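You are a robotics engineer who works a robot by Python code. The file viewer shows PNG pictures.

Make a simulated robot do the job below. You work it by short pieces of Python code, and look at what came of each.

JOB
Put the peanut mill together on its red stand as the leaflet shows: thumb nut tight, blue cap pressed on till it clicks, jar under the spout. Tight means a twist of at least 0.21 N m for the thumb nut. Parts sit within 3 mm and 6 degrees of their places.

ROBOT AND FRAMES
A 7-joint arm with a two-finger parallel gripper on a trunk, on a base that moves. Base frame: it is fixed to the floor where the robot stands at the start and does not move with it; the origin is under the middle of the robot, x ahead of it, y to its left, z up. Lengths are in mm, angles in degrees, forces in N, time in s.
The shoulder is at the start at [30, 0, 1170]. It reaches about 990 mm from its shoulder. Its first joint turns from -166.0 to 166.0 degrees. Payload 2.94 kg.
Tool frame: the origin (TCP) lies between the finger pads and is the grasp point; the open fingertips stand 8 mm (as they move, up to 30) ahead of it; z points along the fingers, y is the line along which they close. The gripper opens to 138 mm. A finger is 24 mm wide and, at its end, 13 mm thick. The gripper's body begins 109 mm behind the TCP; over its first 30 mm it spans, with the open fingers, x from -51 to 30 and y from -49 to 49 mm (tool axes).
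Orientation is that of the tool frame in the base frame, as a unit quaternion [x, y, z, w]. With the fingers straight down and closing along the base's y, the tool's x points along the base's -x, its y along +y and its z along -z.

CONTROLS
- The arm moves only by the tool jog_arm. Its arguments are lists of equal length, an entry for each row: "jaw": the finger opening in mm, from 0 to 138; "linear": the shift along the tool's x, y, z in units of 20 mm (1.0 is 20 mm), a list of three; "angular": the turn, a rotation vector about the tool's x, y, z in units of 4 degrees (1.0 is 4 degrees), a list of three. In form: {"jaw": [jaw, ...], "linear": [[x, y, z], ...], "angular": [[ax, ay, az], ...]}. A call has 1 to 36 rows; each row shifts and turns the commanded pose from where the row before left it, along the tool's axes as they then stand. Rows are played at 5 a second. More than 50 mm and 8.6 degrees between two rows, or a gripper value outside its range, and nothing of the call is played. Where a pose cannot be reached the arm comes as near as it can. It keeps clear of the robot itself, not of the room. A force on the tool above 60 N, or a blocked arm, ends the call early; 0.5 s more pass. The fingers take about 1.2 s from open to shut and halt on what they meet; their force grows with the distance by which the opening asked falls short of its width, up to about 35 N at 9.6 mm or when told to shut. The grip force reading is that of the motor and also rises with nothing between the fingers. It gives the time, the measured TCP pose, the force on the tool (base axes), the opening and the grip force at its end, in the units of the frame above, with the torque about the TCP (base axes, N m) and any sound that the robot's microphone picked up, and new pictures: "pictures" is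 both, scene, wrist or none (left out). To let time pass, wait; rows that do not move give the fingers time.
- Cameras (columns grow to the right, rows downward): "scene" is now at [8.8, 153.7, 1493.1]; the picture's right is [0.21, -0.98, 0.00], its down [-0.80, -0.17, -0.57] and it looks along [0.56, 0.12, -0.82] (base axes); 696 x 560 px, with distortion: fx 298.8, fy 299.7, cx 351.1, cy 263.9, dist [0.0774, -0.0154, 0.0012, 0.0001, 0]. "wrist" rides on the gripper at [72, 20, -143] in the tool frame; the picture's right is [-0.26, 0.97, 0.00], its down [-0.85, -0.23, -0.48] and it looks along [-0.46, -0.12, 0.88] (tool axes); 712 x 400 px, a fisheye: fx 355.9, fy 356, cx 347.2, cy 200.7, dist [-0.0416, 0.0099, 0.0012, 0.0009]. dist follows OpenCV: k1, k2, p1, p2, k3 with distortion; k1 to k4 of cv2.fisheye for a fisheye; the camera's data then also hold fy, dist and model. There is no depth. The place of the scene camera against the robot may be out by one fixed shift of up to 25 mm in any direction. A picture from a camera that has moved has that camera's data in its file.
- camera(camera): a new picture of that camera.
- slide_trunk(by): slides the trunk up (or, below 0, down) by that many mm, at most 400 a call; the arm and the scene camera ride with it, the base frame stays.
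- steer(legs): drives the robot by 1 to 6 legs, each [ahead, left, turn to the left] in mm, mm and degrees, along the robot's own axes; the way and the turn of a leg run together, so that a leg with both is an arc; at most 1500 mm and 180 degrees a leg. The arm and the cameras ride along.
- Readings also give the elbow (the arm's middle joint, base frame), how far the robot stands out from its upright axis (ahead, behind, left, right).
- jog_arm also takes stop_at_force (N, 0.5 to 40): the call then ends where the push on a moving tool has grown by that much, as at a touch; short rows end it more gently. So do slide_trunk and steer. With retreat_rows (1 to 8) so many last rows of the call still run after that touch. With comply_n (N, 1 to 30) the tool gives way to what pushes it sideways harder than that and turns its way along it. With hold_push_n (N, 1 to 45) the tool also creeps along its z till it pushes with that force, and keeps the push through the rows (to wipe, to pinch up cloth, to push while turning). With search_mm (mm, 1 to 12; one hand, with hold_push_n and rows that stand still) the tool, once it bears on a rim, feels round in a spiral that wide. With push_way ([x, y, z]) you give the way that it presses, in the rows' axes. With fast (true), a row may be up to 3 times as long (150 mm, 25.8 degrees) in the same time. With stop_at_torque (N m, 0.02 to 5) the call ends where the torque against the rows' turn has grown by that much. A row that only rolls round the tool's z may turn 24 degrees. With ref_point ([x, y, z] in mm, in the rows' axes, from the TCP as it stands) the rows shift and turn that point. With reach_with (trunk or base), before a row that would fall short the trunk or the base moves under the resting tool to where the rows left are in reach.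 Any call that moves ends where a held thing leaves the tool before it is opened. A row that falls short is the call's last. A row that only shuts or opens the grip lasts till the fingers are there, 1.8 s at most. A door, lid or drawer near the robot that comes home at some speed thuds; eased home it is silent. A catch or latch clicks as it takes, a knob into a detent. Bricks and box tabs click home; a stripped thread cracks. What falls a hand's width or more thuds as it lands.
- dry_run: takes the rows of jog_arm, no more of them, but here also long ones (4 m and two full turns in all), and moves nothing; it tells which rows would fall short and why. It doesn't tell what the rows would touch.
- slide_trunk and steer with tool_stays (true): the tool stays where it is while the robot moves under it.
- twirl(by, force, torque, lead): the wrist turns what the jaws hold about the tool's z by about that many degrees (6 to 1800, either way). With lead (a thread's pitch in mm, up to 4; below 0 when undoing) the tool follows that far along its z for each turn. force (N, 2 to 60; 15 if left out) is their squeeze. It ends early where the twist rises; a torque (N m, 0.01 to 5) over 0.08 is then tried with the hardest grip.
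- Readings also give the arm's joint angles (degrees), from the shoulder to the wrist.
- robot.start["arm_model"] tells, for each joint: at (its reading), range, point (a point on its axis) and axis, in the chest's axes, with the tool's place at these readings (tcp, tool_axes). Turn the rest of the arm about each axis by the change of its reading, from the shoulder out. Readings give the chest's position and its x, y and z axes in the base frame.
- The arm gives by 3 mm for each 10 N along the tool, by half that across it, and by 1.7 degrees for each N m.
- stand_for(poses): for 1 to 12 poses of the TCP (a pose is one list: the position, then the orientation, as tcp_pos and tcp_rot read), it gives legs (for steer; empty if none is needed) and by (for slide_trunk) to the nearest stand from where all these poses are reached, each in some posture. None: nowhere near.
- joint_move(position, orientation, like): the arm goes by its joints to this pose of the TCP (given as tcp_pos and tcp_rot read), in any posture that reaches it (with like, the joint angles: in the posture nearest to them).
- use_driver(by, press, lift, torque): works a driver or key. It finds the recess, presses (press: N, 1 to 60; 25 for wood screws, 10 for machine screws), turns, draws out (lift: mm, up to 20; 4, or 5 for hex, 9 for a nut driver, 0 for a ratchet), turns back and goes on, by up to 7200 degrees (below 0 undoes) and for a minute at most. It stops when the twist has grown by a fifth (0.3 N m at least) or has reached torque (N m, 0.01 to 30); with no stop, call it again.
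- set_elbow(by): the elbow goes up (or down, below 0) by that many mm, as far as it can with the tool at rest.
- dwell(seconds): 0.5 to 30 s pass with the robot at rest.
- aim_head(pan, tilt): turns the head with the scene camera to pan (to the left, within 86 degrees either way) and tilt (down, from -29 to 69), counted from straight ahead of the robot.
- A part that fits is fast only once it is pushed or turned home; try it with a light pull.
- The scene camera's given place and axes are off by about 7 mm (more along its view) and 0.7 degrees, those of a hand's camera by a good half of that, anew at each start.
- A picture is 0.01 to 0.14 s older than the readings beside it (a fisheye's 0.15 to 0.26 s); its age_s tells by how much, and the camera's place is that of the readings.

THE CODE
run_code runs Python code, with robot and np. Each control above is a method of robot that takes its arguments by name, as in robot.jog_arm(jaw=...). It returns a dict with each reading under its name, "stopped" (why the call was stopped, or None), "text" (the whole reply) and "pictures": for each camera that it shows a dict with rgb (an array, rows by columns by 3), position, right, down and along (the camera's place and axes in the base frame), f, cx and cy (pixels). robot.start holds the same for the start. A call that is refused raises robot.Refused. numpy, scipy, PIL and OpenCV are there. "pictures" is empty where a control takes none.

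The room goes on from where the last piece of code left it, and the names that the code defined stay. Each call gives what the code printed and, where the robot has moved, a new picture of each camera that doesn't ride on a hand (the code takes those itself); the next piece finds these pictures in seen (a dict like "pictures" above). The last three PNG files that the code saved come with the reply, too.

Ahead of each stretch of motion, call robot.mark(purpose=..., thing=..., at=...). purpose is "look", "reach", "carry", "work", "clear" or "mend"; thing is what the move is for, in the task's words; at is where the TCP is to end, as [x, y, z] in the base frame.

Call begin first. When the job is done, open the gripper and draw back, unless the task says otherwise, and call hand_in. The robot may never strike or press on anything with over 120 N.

Request:
begin()

```text
The code runs in /workdir/runs/start0.
clock: 0.0
tcp_pos: [400.5, -11.6, 1176.8]
tcp_rot: [0.0, 1.0, 0.0, 0.0]
force: [0.4, -0.2, 0.1]
moment: [-0.01, -0.02, -0.02]
grip_width: 138.1
grip_force: 0.0
joint angles: [17.8, -0.9, 16.0, 109.9, 0.3, 71.1, -1.9]
elbow: [59.2, 0.2, 1531.2]
trunk travel left (down, up): [-390.0, 63.0]
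robot x, y, heading: [2.3, -1.2, -0.2]
stands out: [451.0, 283.0, 283.0, 283.0]
chest position: [0.8, 0.7, 1169.7]
chest axes: [[1.0, 0.0, 0.0], [0.0, 1.0, 0.0], [0.0, 0.0, 1.0]]
head pan, tilt: [11.9, 55.2]
at 0 s; pictures: scene
```

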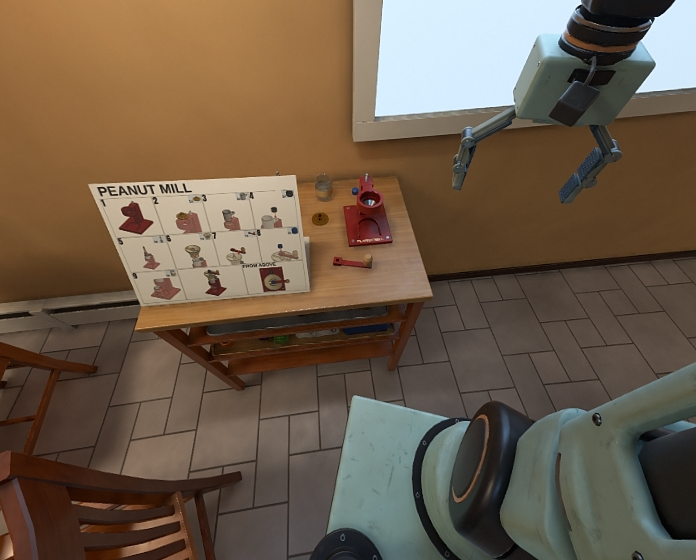

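```python
from PIL import Image
import cv2
print(robot.start.keys())
print(robot.start['arm_model'])
r=robot.camera(camera='scene'); s0=r['pictures']['scene']
print({k:v for k,v in s0.items() if k!='rgb'})
r=robot.camera(camera='wrist'); w0=r['pictures']['wrist']
print({k:v for k,v in w0.items() if k!='rgb'})
def crop(p,box,sc,name):
    im=Image.fromarray(p['rgb']).crop(box); im=im.resize((int(im.width*sc),int(im.height*sc)),Image.LANCZOS); im.save(name)
crop(s0,(80,160,320,320),5,'a.png')
crop(s0,(290,160,440,310),7,'b.png')
Image.fromarray(w0['rgb']).save('c.png')
```

```text
dict_keys(['stopped', 'text', 'clock', 'tcp_pos', 'tcp_rot', 'force', 'moment', 'grip_width', 'grip_force', 'joint angles', 'elbow', 'trunk travel left (down, up)', 'robot x, y, heading', 'stands out', 'chest position', 'chest axes', 'head pan, tilt', 'pictures', 'arm_model'])
{'at': [17.84, -0.94, 16.03, 109.85, 0.27, 71.05, -1.9], 'range': [[-164.0, 164.0], [-84.0, 118.0], [-147.0, 147.0], [2.0, 147.0], [-164.0, 164.0], [-115.0, 115.0], [-172.0, 172.0]], 'point': [[30.0, 0.0, -140.0], [30.0, 0.0, 0.0], [28.3, 0.5, 108.0], [58.5, 0.7, 360.5], [175.5, -3.0, 356.5], [400.5, -10.4, 279.2], [400.5, -10.4, 209.2]], 'axis': [[0.0, 0.0, -1.0], [0.3063, 0.9519, 0.0], [-0.0157, 0.0051, 0.9999], [0.0316, 0.9995, -0.0046], [0.9453, -0.0313, -0.3247], [0.0331, 0.9995, -0.0001], [0.0, -0.0001, -1.0]], 'slides': [False, False, False, False, False, False, False], 'tcp': [400.5, -10.5, 7.2], 'tool_axes': [[-1.0, -0.0001, 0.0], [-0.0001, 1.0, -0.0001], [0.0, -0.0001, -1.0]]}
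{'position': array([   8.8,  153.7, 1493.1]), 'right': array([ 0.2065, -0.9785,  0.    ]), 'down': array([-0.8035, -0.1696, -0.5706]), 'along': array([ 0.5583,  0.1178, -0.8212]), 'f': 298.8, 'cx': 351.1, 'cy': 263.9, 'fy': 299.7, 'dist': array([ 0.0774, -0.0154,  0.0012,  0.0001,  0.    ]), 'model': 'radial', 'age_s': 0.096}
{'position': array([ 328. ,   10.4, 1320. ]), 'right': array([0.2615, 0.9652, 0.001 ]), 'down': array([ 0.8484, -0.2304,  0.4766]), 'along': array([ 0.4603, -0.1239, -0.8791]), 'f': 355.9, 'cx': 347.2, 'cy': 200.7, 'fy': 356.0, 'dist': array([-0.0416,  0.0099,  0.0012,  0.0009]), 'model': 'fisheye', 'age_s': 0.193}
at 0 s; pictures: a.png, b.png, c.png
```

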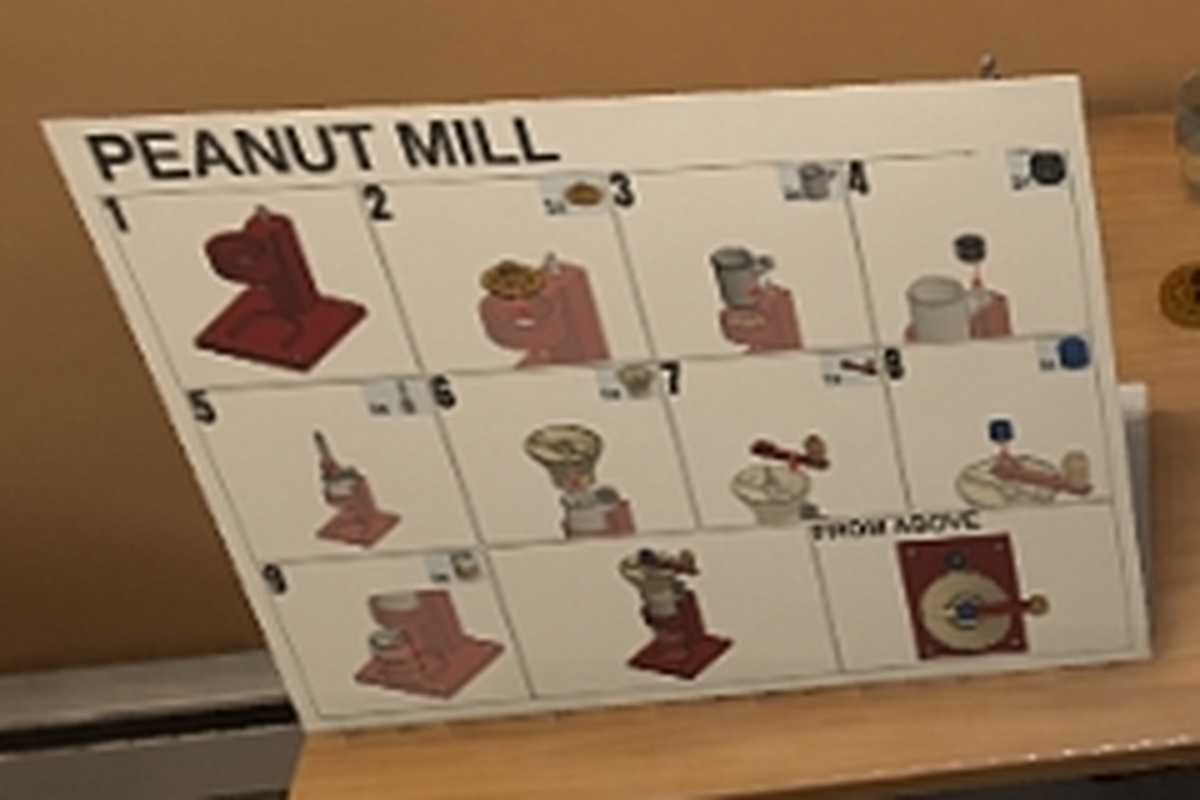

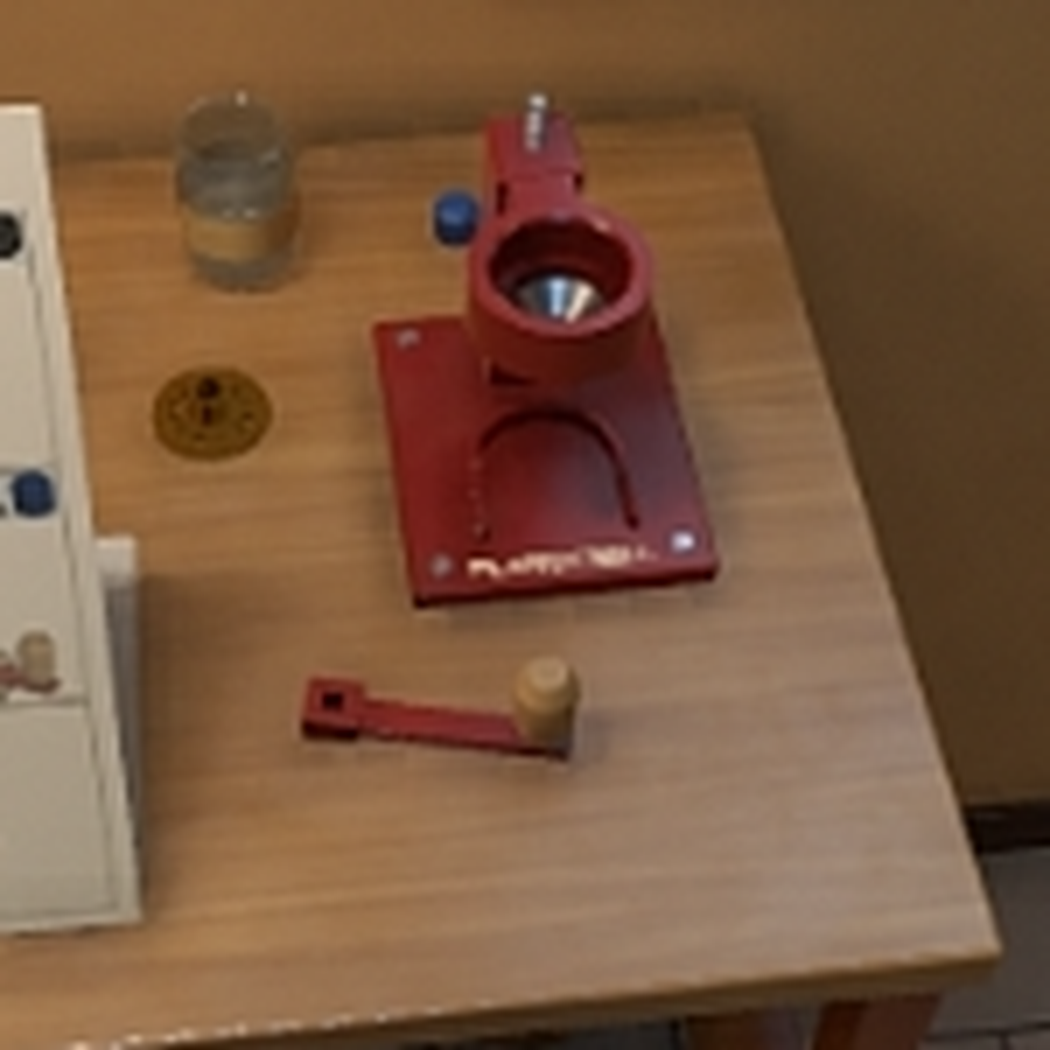

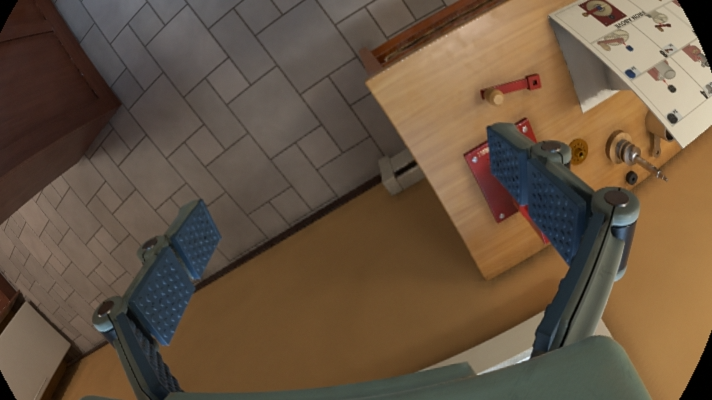

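```python
from scipy.spatial.transform import Rotation as Rot
def K(p): return np.array([[p['f'],0,p['cx']],[0,p['fy'],p['cy']],[0,0,1.]])
def ray(p,uv):
    pt=np.array(uv,float).reshape(1,1,2)
    if p['model']=='fisheye': n=cv2.fisheye.undistortPoints(pt,K(p),np.array(p['dist'],float))
    else: n=cv2.undistortPointsIter(pt,K(p),np.array(p['dist'],float),None,None,(3,100,1e-9))
    x,y=n.ravel(); d=x*p['right']+y*p['down']+p['along']; return np.array(p['position'],float),d/np.linalg.norm(d)
def proj(p,X):
    X=np.atleast_2d(np.array(X,float))-p['position']; c=np.stack([X@p['right'],X@p['down'],X@p['along']],1)
    if p['model']=='fisheye': u,_=cv2.fisheye.projectPoints(c.reshape(-1,1,3),np.zeros(3),np.zeros(3),K(p),np.array(p['dist'],float))
    else: u,_=cv2.projectPoints(c,np.zeros(3),np.zeros(3),K(p),np.array(p['dist'],float))
    return u.reshape(-1,2)
def onz(p,uv,z):
    o,d=ray(p,uv); return o+d*(z-o[2])/d[2]
def tri(*obs):
    A=np.zeros((3,3));b=np.zeros(3);rs=[ray(p,uv) for p,uv in obs]
    for o,d in rs:
        M=np.eye(3)-np.outer(d,d);A+=M;b+=M@o
    X=np.linalg.solve(A,b)
    return X.round(1),[round(float(np.linalg.norm(np.cross(X-o,d))),1) for o,d in rs]
np.set_printoptions(suppress=True,precision=2)
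print('corner near',tri((s0,(432.5,295.5)),(w0,(366,82))))
print('corner far',tri((s0,(397,176)),(w0,(486,279))))
print('crank hole',tri((s0,(337.3,260)),(w0,(534,81))))
print('knob',tri((s0,(368,256.5)),(w0,(497,99))))
print('disc',tri((s0,(320,219)),(w0,(577,151))))
print('leaflet foot',tri((s0,(310,291.5)),(w0,(550,15))))
print('leaflet top',tri((s0,(296,175)),(w0,(683,148))))
crop(w0,(450,0,712,290),4,'a.png')
```

```text
corner near (array([418.2,  20.4, 808.3]), [5.8, 5.8])
corner far (array([849.5, 167.8, 814.6]), [9.0, 9.0])
crank hole (array([469.2, 285.5, 813. ]), [7.9, 7.9])
knob (array([477.8, 202. , 843.2]), [7.0, 7.0])
disc (array([616.8, 377.6, 802. ]), [8.0, 8.0])
leaflet foot (array([363.6, 335.7, 806.5]), [4.7, 4.7])
leaflet top (array([ 507.4,  381.6, 1056.2]), [5.4, 5.4])
at 0 s; pictures: a.png
```

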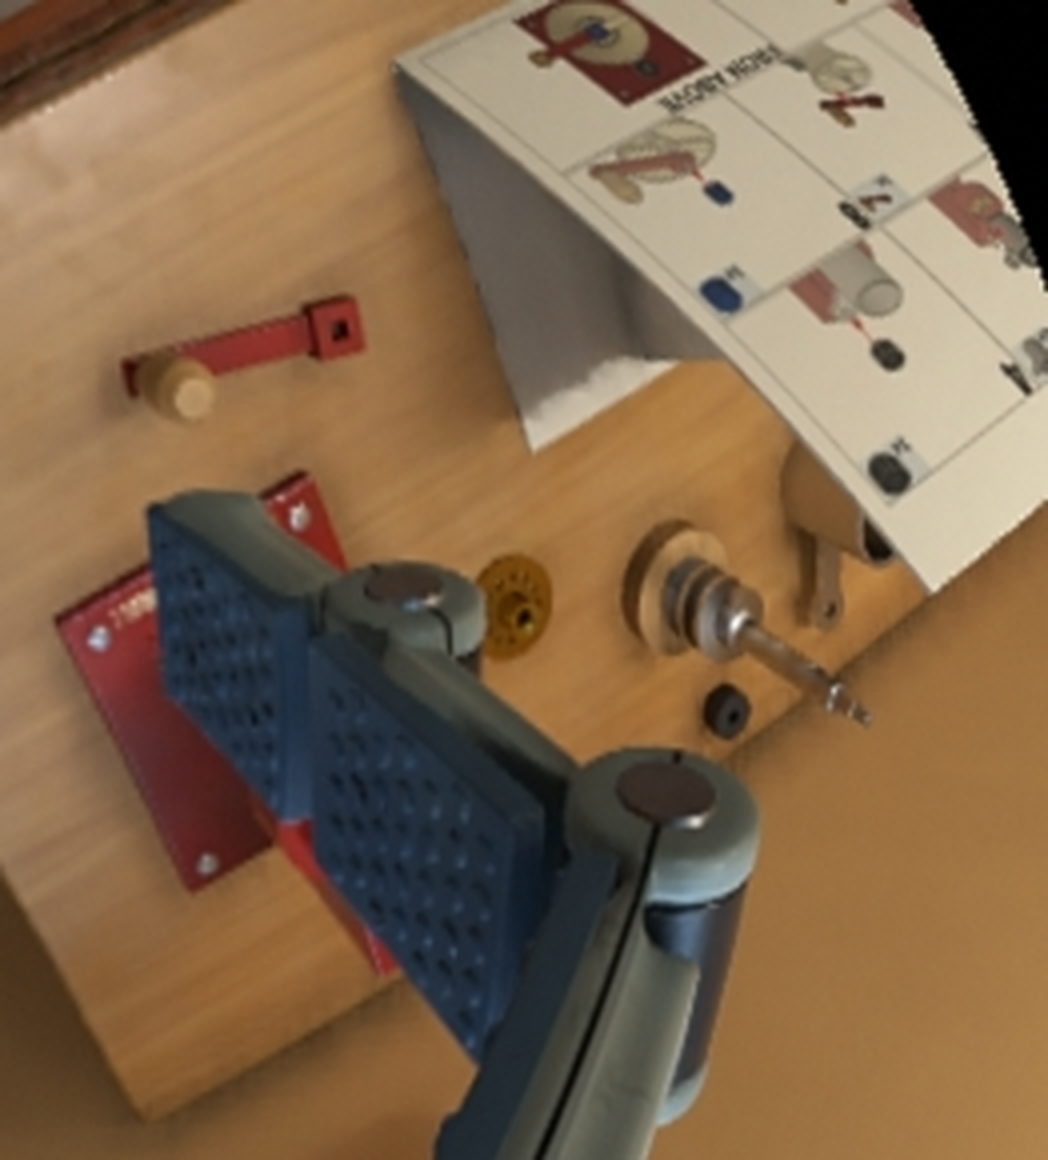

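```python
for n,uv in dict(nr=(432.5,295.5),fr=(397,176),nl=(135,329),leafL=(141,306),leafR=(310,291.5),jar=(324,196),cap=(355,192),disc=(320,219),st_nl=(349.5,246),st_nr=(392.5,242),st_fl=(343.5,207)).items():
    print(n,onz(s0,uv,805))
print('leg floor',onz(s0,(392,370),0),onz(s0,(242,390),0))
print('leaf top L',onz(s0,(88.5,184),1056))
print('chair',onz(s0,(240,476),0),onz(s0,(96,369),0),onz(s0,(10,455),900))
for n,uv in dict(nr=(366,82),fr=(486,279),disc=(577,151),aug=(618,147),nut=(630,177),barrel=(655,121),st_nr=(464,154),st_nl=(526,118),st_fr=(498,222),crank=(533,81),leafR=(550,15),leafB=(583,112)).items():
    print('w',n,onz(w0,uv,805))
print(tri((s0,(277.5,171.5)),(w0,(667,179.5))))
crop(s0,(0,150,470,560),2.5,'a.png')
```

```text
nr [422.88  25.03 805.  ]
fr [874.19 172.62 805.  ]
nl [189.16 713.35 805.  ]
leafL [245.56 736.09 805.  ]
leafR [368.1  339.99 805.  ]
jar [725.35 396.67 805.  ]
cap [765.51 300.03 805.  ]
disc [623.15 382.6  805.  ]
st_nl [537.85 270.12 805.  ]
st_nr [578.57 149.14 805.  ]
st_fl [689.36 322.34 805.  ]
leg floor [455.11  45.55   0.  ] [226.87 715.85  -0.  ]
leaf top L [ 390.55  787.92 1056.  ]
chair [-66.23 588.61   0.  ] [ 190.74 1418.09    0.  ] [-58.98 692.67 900.  ]
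w nr [416.26  15.16 805.  ]
w fr [848.08 164.38 805.  ]
w disc [607.94 367.71 805.  ]
w aug [621.06 478.06 805.  ]
w nut [698.45 524.69 805.  ]
w barrel [583.66 594.94 805.  ]
w st_nr [564.44 141.45 805.  ]
w st_nl [525.91 259.85 805.  ]
w st_fr [713.01 193.12 805.  ]
w crank [465.84 280.36 805.  ]
w leafR [361.01 331.92 805.  ]
w leafB [535.3 382.9 805. ]
(array([628.6, 489.4, 952.4]), [6.7, 6.7])
at 0 s; pictures: a.png
```

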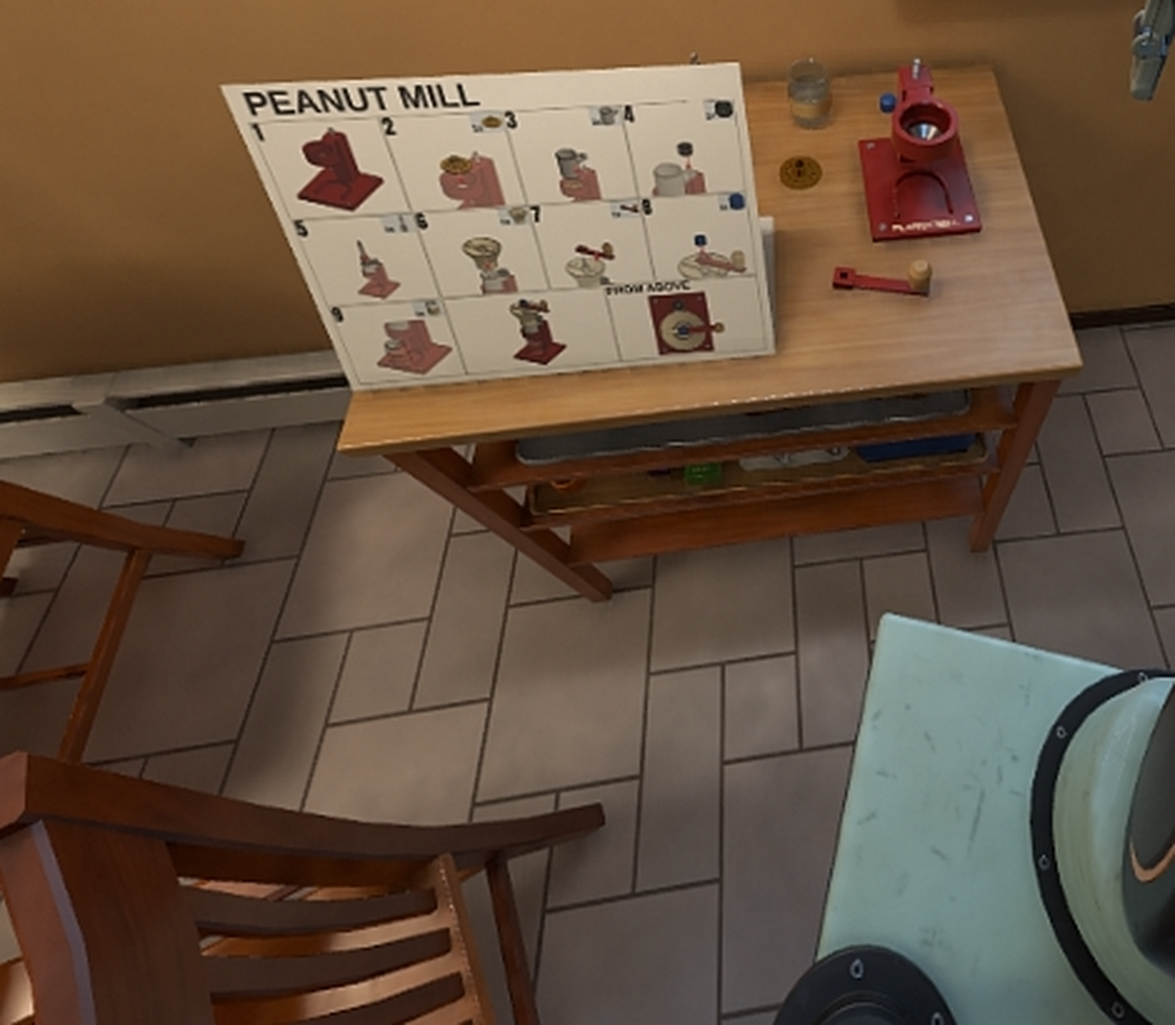

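```python
TH=np.radians(18.7); U=np.array([np.cos(TH),np.sin(TH),0]); V=np.array([-np.sin(TH),np.cos(TH),0]); Z=np.array([0,0,1.])
def T2B(u,v,z): return u*U+v*V+z*Z
def B2T(p): p=np.array(p,float); return np.stack([p@U,p@V,p@Z],-1)
goal=T2B(140,220,0)[:2]-np.array([2.3,-1.2]); th=np.radians(18.9); a=np.radians(-0.2)+th/2
leg=np.array([[np.cos(a),np.sin(a)],[-np.sin(a),np.cos(a)]])@goal/(np.sin(th/2)/(th/2))
print(leg)
robot.mark(purpose='reach',thing='grinding disc',at=T2B(540,210,1177).tolist())
r=robot.steer(legs=[[float(leg[0]),float(leg[1]),18.9]])
print(r['text']); last=r
s1=r['pictures']['scene']
w1=robot.camera(camera='wrist')['pictures']['wrist']
crop(w1,(0,0,712,400),2,'a.png')
```

```text
[100.36 242.65]
clock: 2.8
tcp_pos: [439.7, 372.2, 1176.7]
tcp_rot: [-0.165, 0.986, 0.0, 0.0]
force: [-0.1, 0.0, 0.6]
moment: [0.03, 0.01, -0.01]
grip_width: 138.1
grip_force: 0.1
joint angles: [17.8, -0.9, 16.0, 109.8, 0.2, 71.1, -1.9]
elbow: [113.1, 271.8, 1531.7]
trunk travel left (down, up): [-390.0, 63.0]
robot x, y, heading: [57.6, 254.4, 18.6]
stands out: [451.0, 283.0, 283.0, 283.0]
chest position: [56.6, 252.6, 1169.8]
chest axes: [[0.9455, 0.3257, 0.0001], [-0.3257, 0.9455, 0.0003], [0.0, -0.0003, 1.0]]
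head pan, tilt: [11.9, 55.2]
at 3 s; pictures: scene, a.png
```

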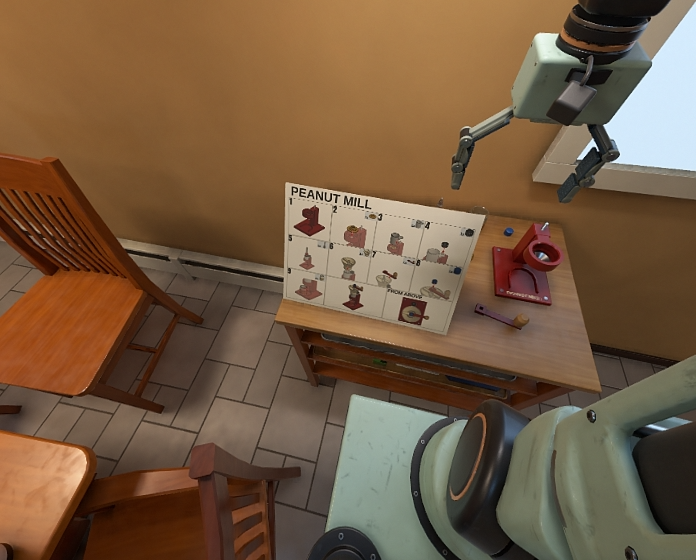

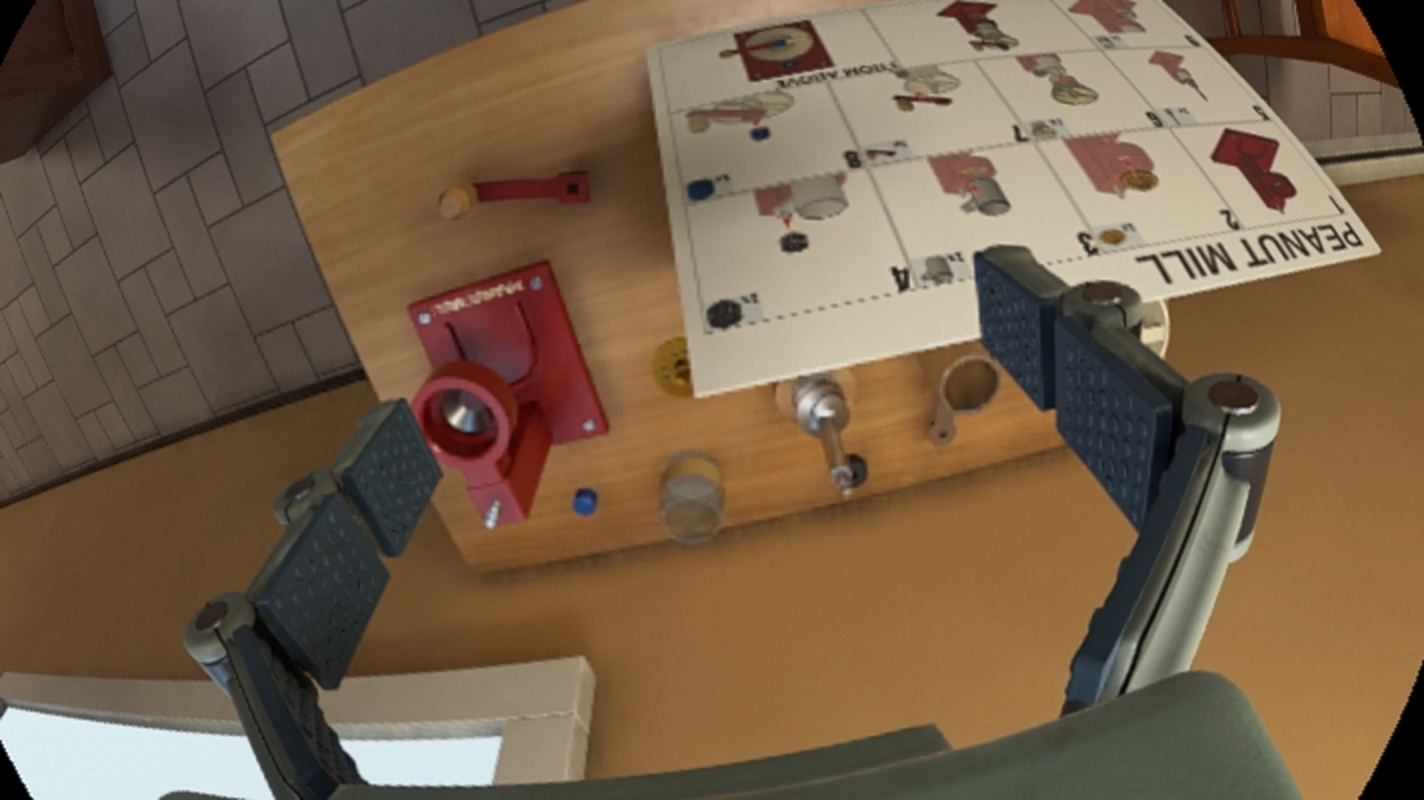

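```python
def snap(cam='wrist',n=4):
    rs=[robot.camera(camera=cam) for _ in range(n)]
    ps=[r['pictures'][cam] for r in rs]
    p=dict(ps[-1]); p['rgb']=np.mean([q['rgb'].astype(float) for q in ps],0).round().astype(np.uint8)
    p['tcp']=np.array(last['tcp_pos']); p['rot']=np.array(last['tcp_rot']); p['grip']=last['grip_width']
    return p
rr=robot.camera(camera='wrist'); print(rr.keys(), rr['text']); print(last['tcp_rot'])
w1=snap(); s1=snap('scene')
def planeview(p,O,A,B,W,H):
    xs,ys=np.meshgrid(np.linspace(0,1,W),np.linspace(0,1,H))
    X=O+xs.reshape(-1,1)*(A-O)+ys.reshape(-1,1)*(B-O)
    uv=fproj(p,X).astype(np.float32).reshape(H,W,2)
    return cv2.remap(p['rgb'],uv[...,0],uv[...,1],cv2.INTER_LANCZOS4)
def fproj(p,X):
    X=np.atleast_2d(np.array(X,float))-p['position']; x=X@p['right'];y=X@p['down'];z=X@p['along']; k=p['dist']
    if p['model']=='fisheye':
        r=np.hypot(x,y)+1e-12; t=np.arctan2(r,z); td=t*(1+k[0]*t**2+k[1]*t**4+k[2]*t**6+k[3]*t**8); a=x/r*td;b=y/r*td
    else:
        x=x/z;y=y/z;r2=x*x+y*y;f=1+k[0]*r2+k[1]*r2**2+k[4]*r2**3
        a=x*f+2*k[2]*x*y+k[3]*(r2+2*x*x); b=y*f+k[2]*(r2+2*y*y)+2*k[3]*x*y
    return np.stack([p['f']*a+p['cx'],p['fy']*b+p['cy']],1)
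TR,e=tri((w0,(683,148)),(w1,(348,198.5)));print(B2T(TR),e)
BR,e=tri((w0,(549,15)),(w1,(323,23)));print(B2T(BR),e)
TL=onz(w1,(690,126),TR[2]);print(B2T(TL))
Image.fromarray(planeview(w1,TL,TR,TL+BR-TR,1500,1060)).save('a.png')
a=onz(s1,(286,183),TR[2]);b=onz(s1,(484.5,215),TR[2]);c=onz(s1,(283,298),BR[2])
Image.fromarray(planeview(s1,a,b,c,1500,1060)).save('b.png')
for n,(p,q) in dict(nr=((366,82),(135.5,66.5)),crank=((534,81),(286,93.5)),st_nl=((526,118),(273.5,130.5)),st_nr=((464,154),(204.5,153)),scr=((474.5,159),(212,158.5)),scl=((524.5,129),(268,141.5)),augtop=((667,179.5),(423.5,245.5)),lug=((657,152),(471,217))).items():
    X,e=tri((w0,p),(w1,q));print(n,B2T(X),e)
```

```text
dict_keys(['stopped', 'text', 'taken', 'pictures']) taken
[-0.165, 0.986, 0.0, 0.0]
[ 599.31  196.11 1054.  ] [1.4, 1.4]
[449.28 199.8  799.4 ] [0.3, 0.3]
[ 610.24  610.31 1054.  ]
nr [ 401.6  -119.78  789.6 ] [0.1, 0.1]
crank [534.82 118.8  801.8 ] [1.5, 1.5]
st_nl [586.63  80.04 796.6 ] [0.8, 0.8]
st_nr [586.42 -46.89 796.6 ] [2.0, 2.0]
scr [599.29 -35.09 803.2 ] [0.5, 0.5]
scl [599.6   67.52 803.  ] [0.9, 0.9]
augtop [746.37 259.08 949.4 ] [0.6, 0.6]
lug [813.31 361.74 813.2 ] [2.0, 2.0]
at 3 s; pictures: a.png, b.png
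```

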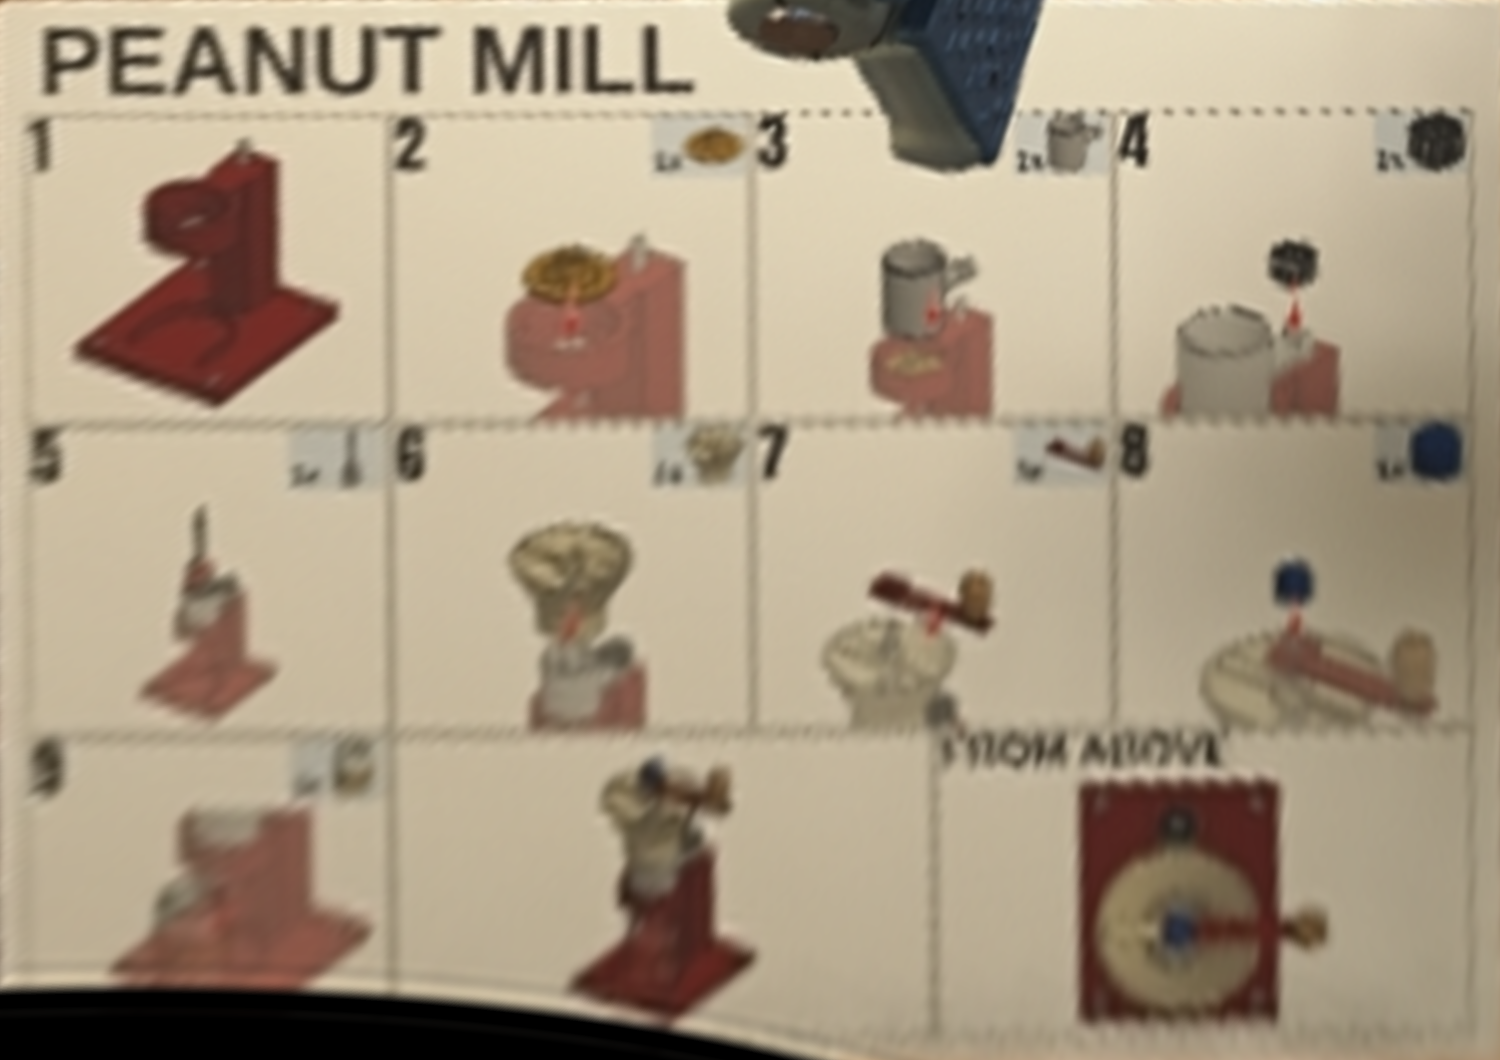

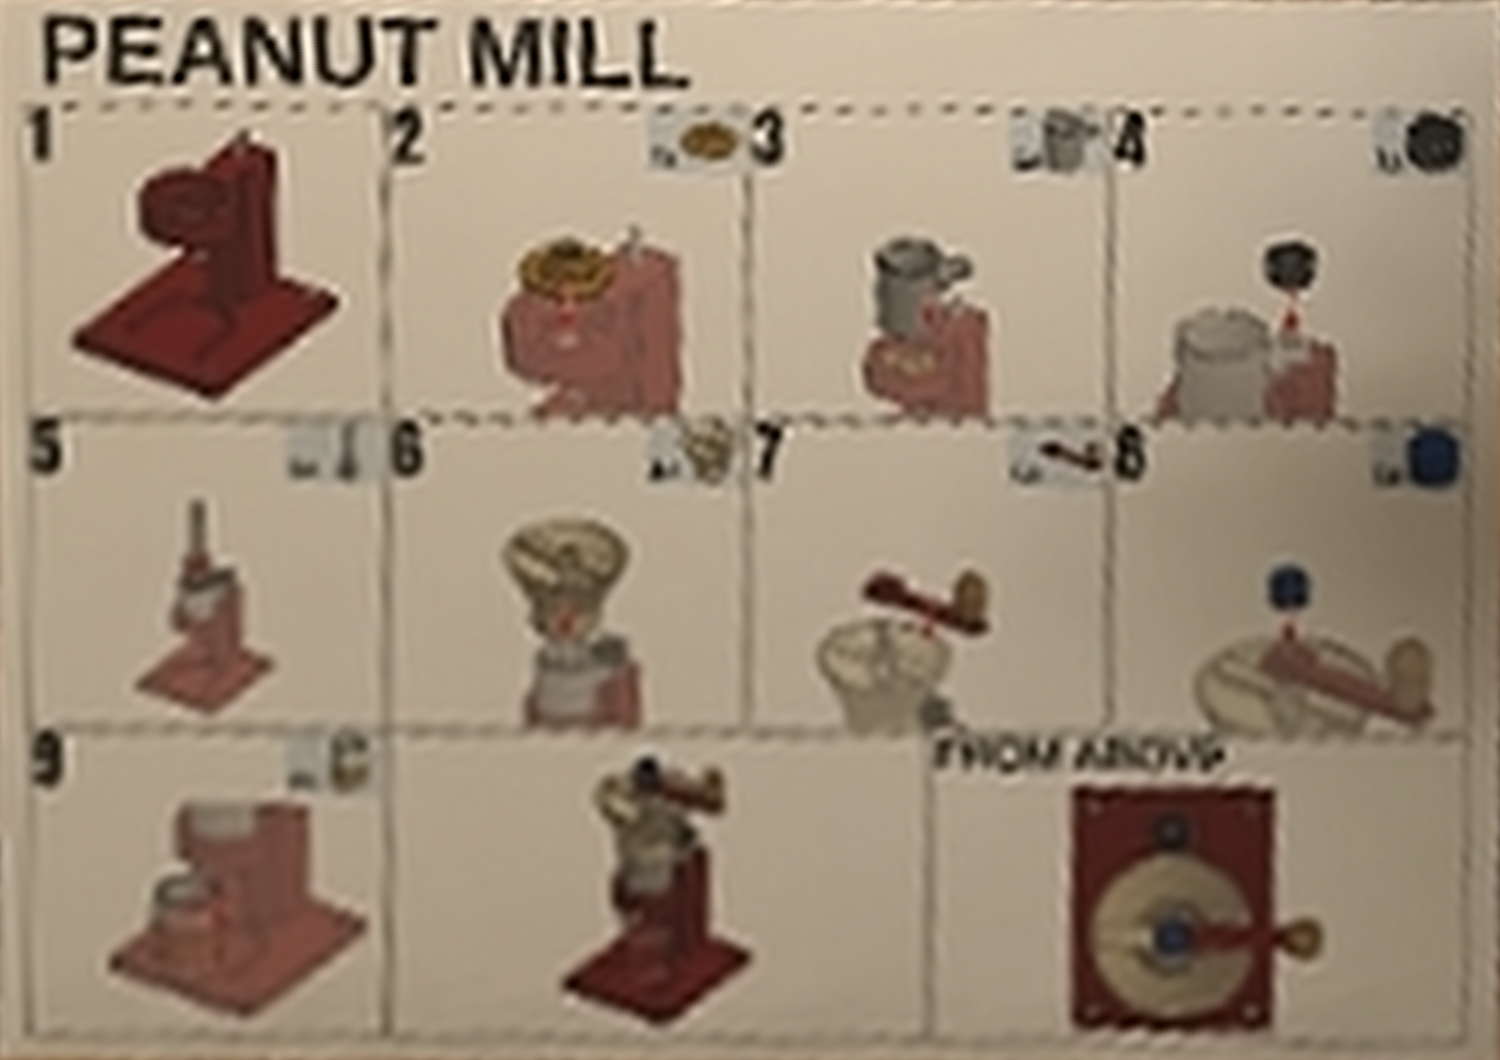

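```python
from PIL import ImageDraw
def zoom(p,box,sc,name=None,pts=None,lines=None,grid=10,gain=1.0):
    x0,y0,x1,y1=[int(round(b)) for b in box]
    a=np.clip(255*(p['rgb']/255.)**(1/gain),0,255).astype(np.uint8)
    im=Image.fromarray(a).crop((x0,y0,x1,y1)).resize(((x1-x0)*sc,(y1-y0)*sc),Image.BICUBIC)
    d=ImageDraw.Draw(im); f=lambda u,v:((u-x0+0.5)*sc,(v-y0+0.5)*sc)
    if grid:
        for u in range((x0//grid+1)*grid,x1,grid):
            x,_=f(u,0); d.line([(x,0),(x,7)],fill=(255,255,0)); d.text((x-8,8),str(u),fill=(255,255,0))
        for v in range((y0//grid+1)*grid,y1,grid):
            _,y=f(0,v); d.line([(0,y),(7,y)],fill=(255,255,0)); d.text((9,y-5),str(v),fill=(255,255,0))
    if pts is not None:
        for u,v in pts:
            x,y=f(u,v); d.line([(x-5,y),(x+5,y)],fill=(0,255,0)); d.line([(x,y-5),(x,y+5)],fill=(0,255,0))
    cols=[(0,255,0),(0,255,255),(255,0,255),(255,255,0),(255,255,255),(80,120,255)]
    for i,L in enumerate(lines or []):
        for u,v in L:
            x,y=f(u,v); d.ellipse([x-1,y-1,x+1,y+1],fill=cols[i%6])
    if name: im.save(name)
    return im
def side(ims,name):
    W=sum(i.width for i in ims)+4*(len(ims)-1);H=max(i.height for i in ims);o=Image.new('RGB',(W,H));x=0
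    for i in ims: o.paste(i,(x,0));x+=i.width+4
    o.save(name)
def toolR(p): return Rot.from_quat(p['rot']).as_matrix()
R=toolR(w1); print(R.T@(w1['position']-w1['tcp']), R.T@w1['right'],R.T@w1['down'],R.T@w1['along'])
w0['tcp']=np.array(robot.start['tcp_pos']);w0['rot']=np.array(robot.start['tcp_rot']);w0['grip']=138.1
R0=toolR(w0)
with np.printoptions(precision=4):
    print(R0.T@(w0['position']-w0['tcp']), R0.T@w0['right'],R0.T@w0['down'],R0.T@w0['along'])
    print(R.T@(w1['position']-w1['tcp']), R.T@w1['right'],R.T@w1['down'],R.T@w1['along'])
F=np.array([[x,y,8] for x in(-12,12) for y in (-69,69)])
uv=fproj(w1,F@R.T+w1['tcp']);print(uv)
side([zoom(w1,(130,185,235,300),7,pts=uv,gain=1.5),zoom(w1,(475,110,580,225),7,pts=uv,gain=1.5)],'a.png')
zoom(s1,(440,80,640,215),7,'b.png',pts=fproj(s1,F@R.T+w1['tcp']))
zoom(w1,(195,120,385,290),7,'c.png')
```

```text
[  72.63   20.36 -144.2 ] [-0.26  0.96 -0.  ] [-0.85 -0.23 -0.48] [-0.46 -0.13  0.88]
[  72.5   22.  -143.2] [-0.2615  0.9652 -0.001 ] [-0.8484 -0.2304 -0.4766] [-0.4603 -0.1239  0.8791]
[  72.63    20.355 -144.2  ] [-0.2632  0.9648 -0.0002] [-0.8485 -0.2317 -0.4757] [-0.459  -0.125   0.8796]
[[229.09 237.84]
 [486.15 176.87]
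 [210.61 200.2 ]
 [481.18 132.  ]]
at 3 s; pictures: a.png, b.png, c.png
```

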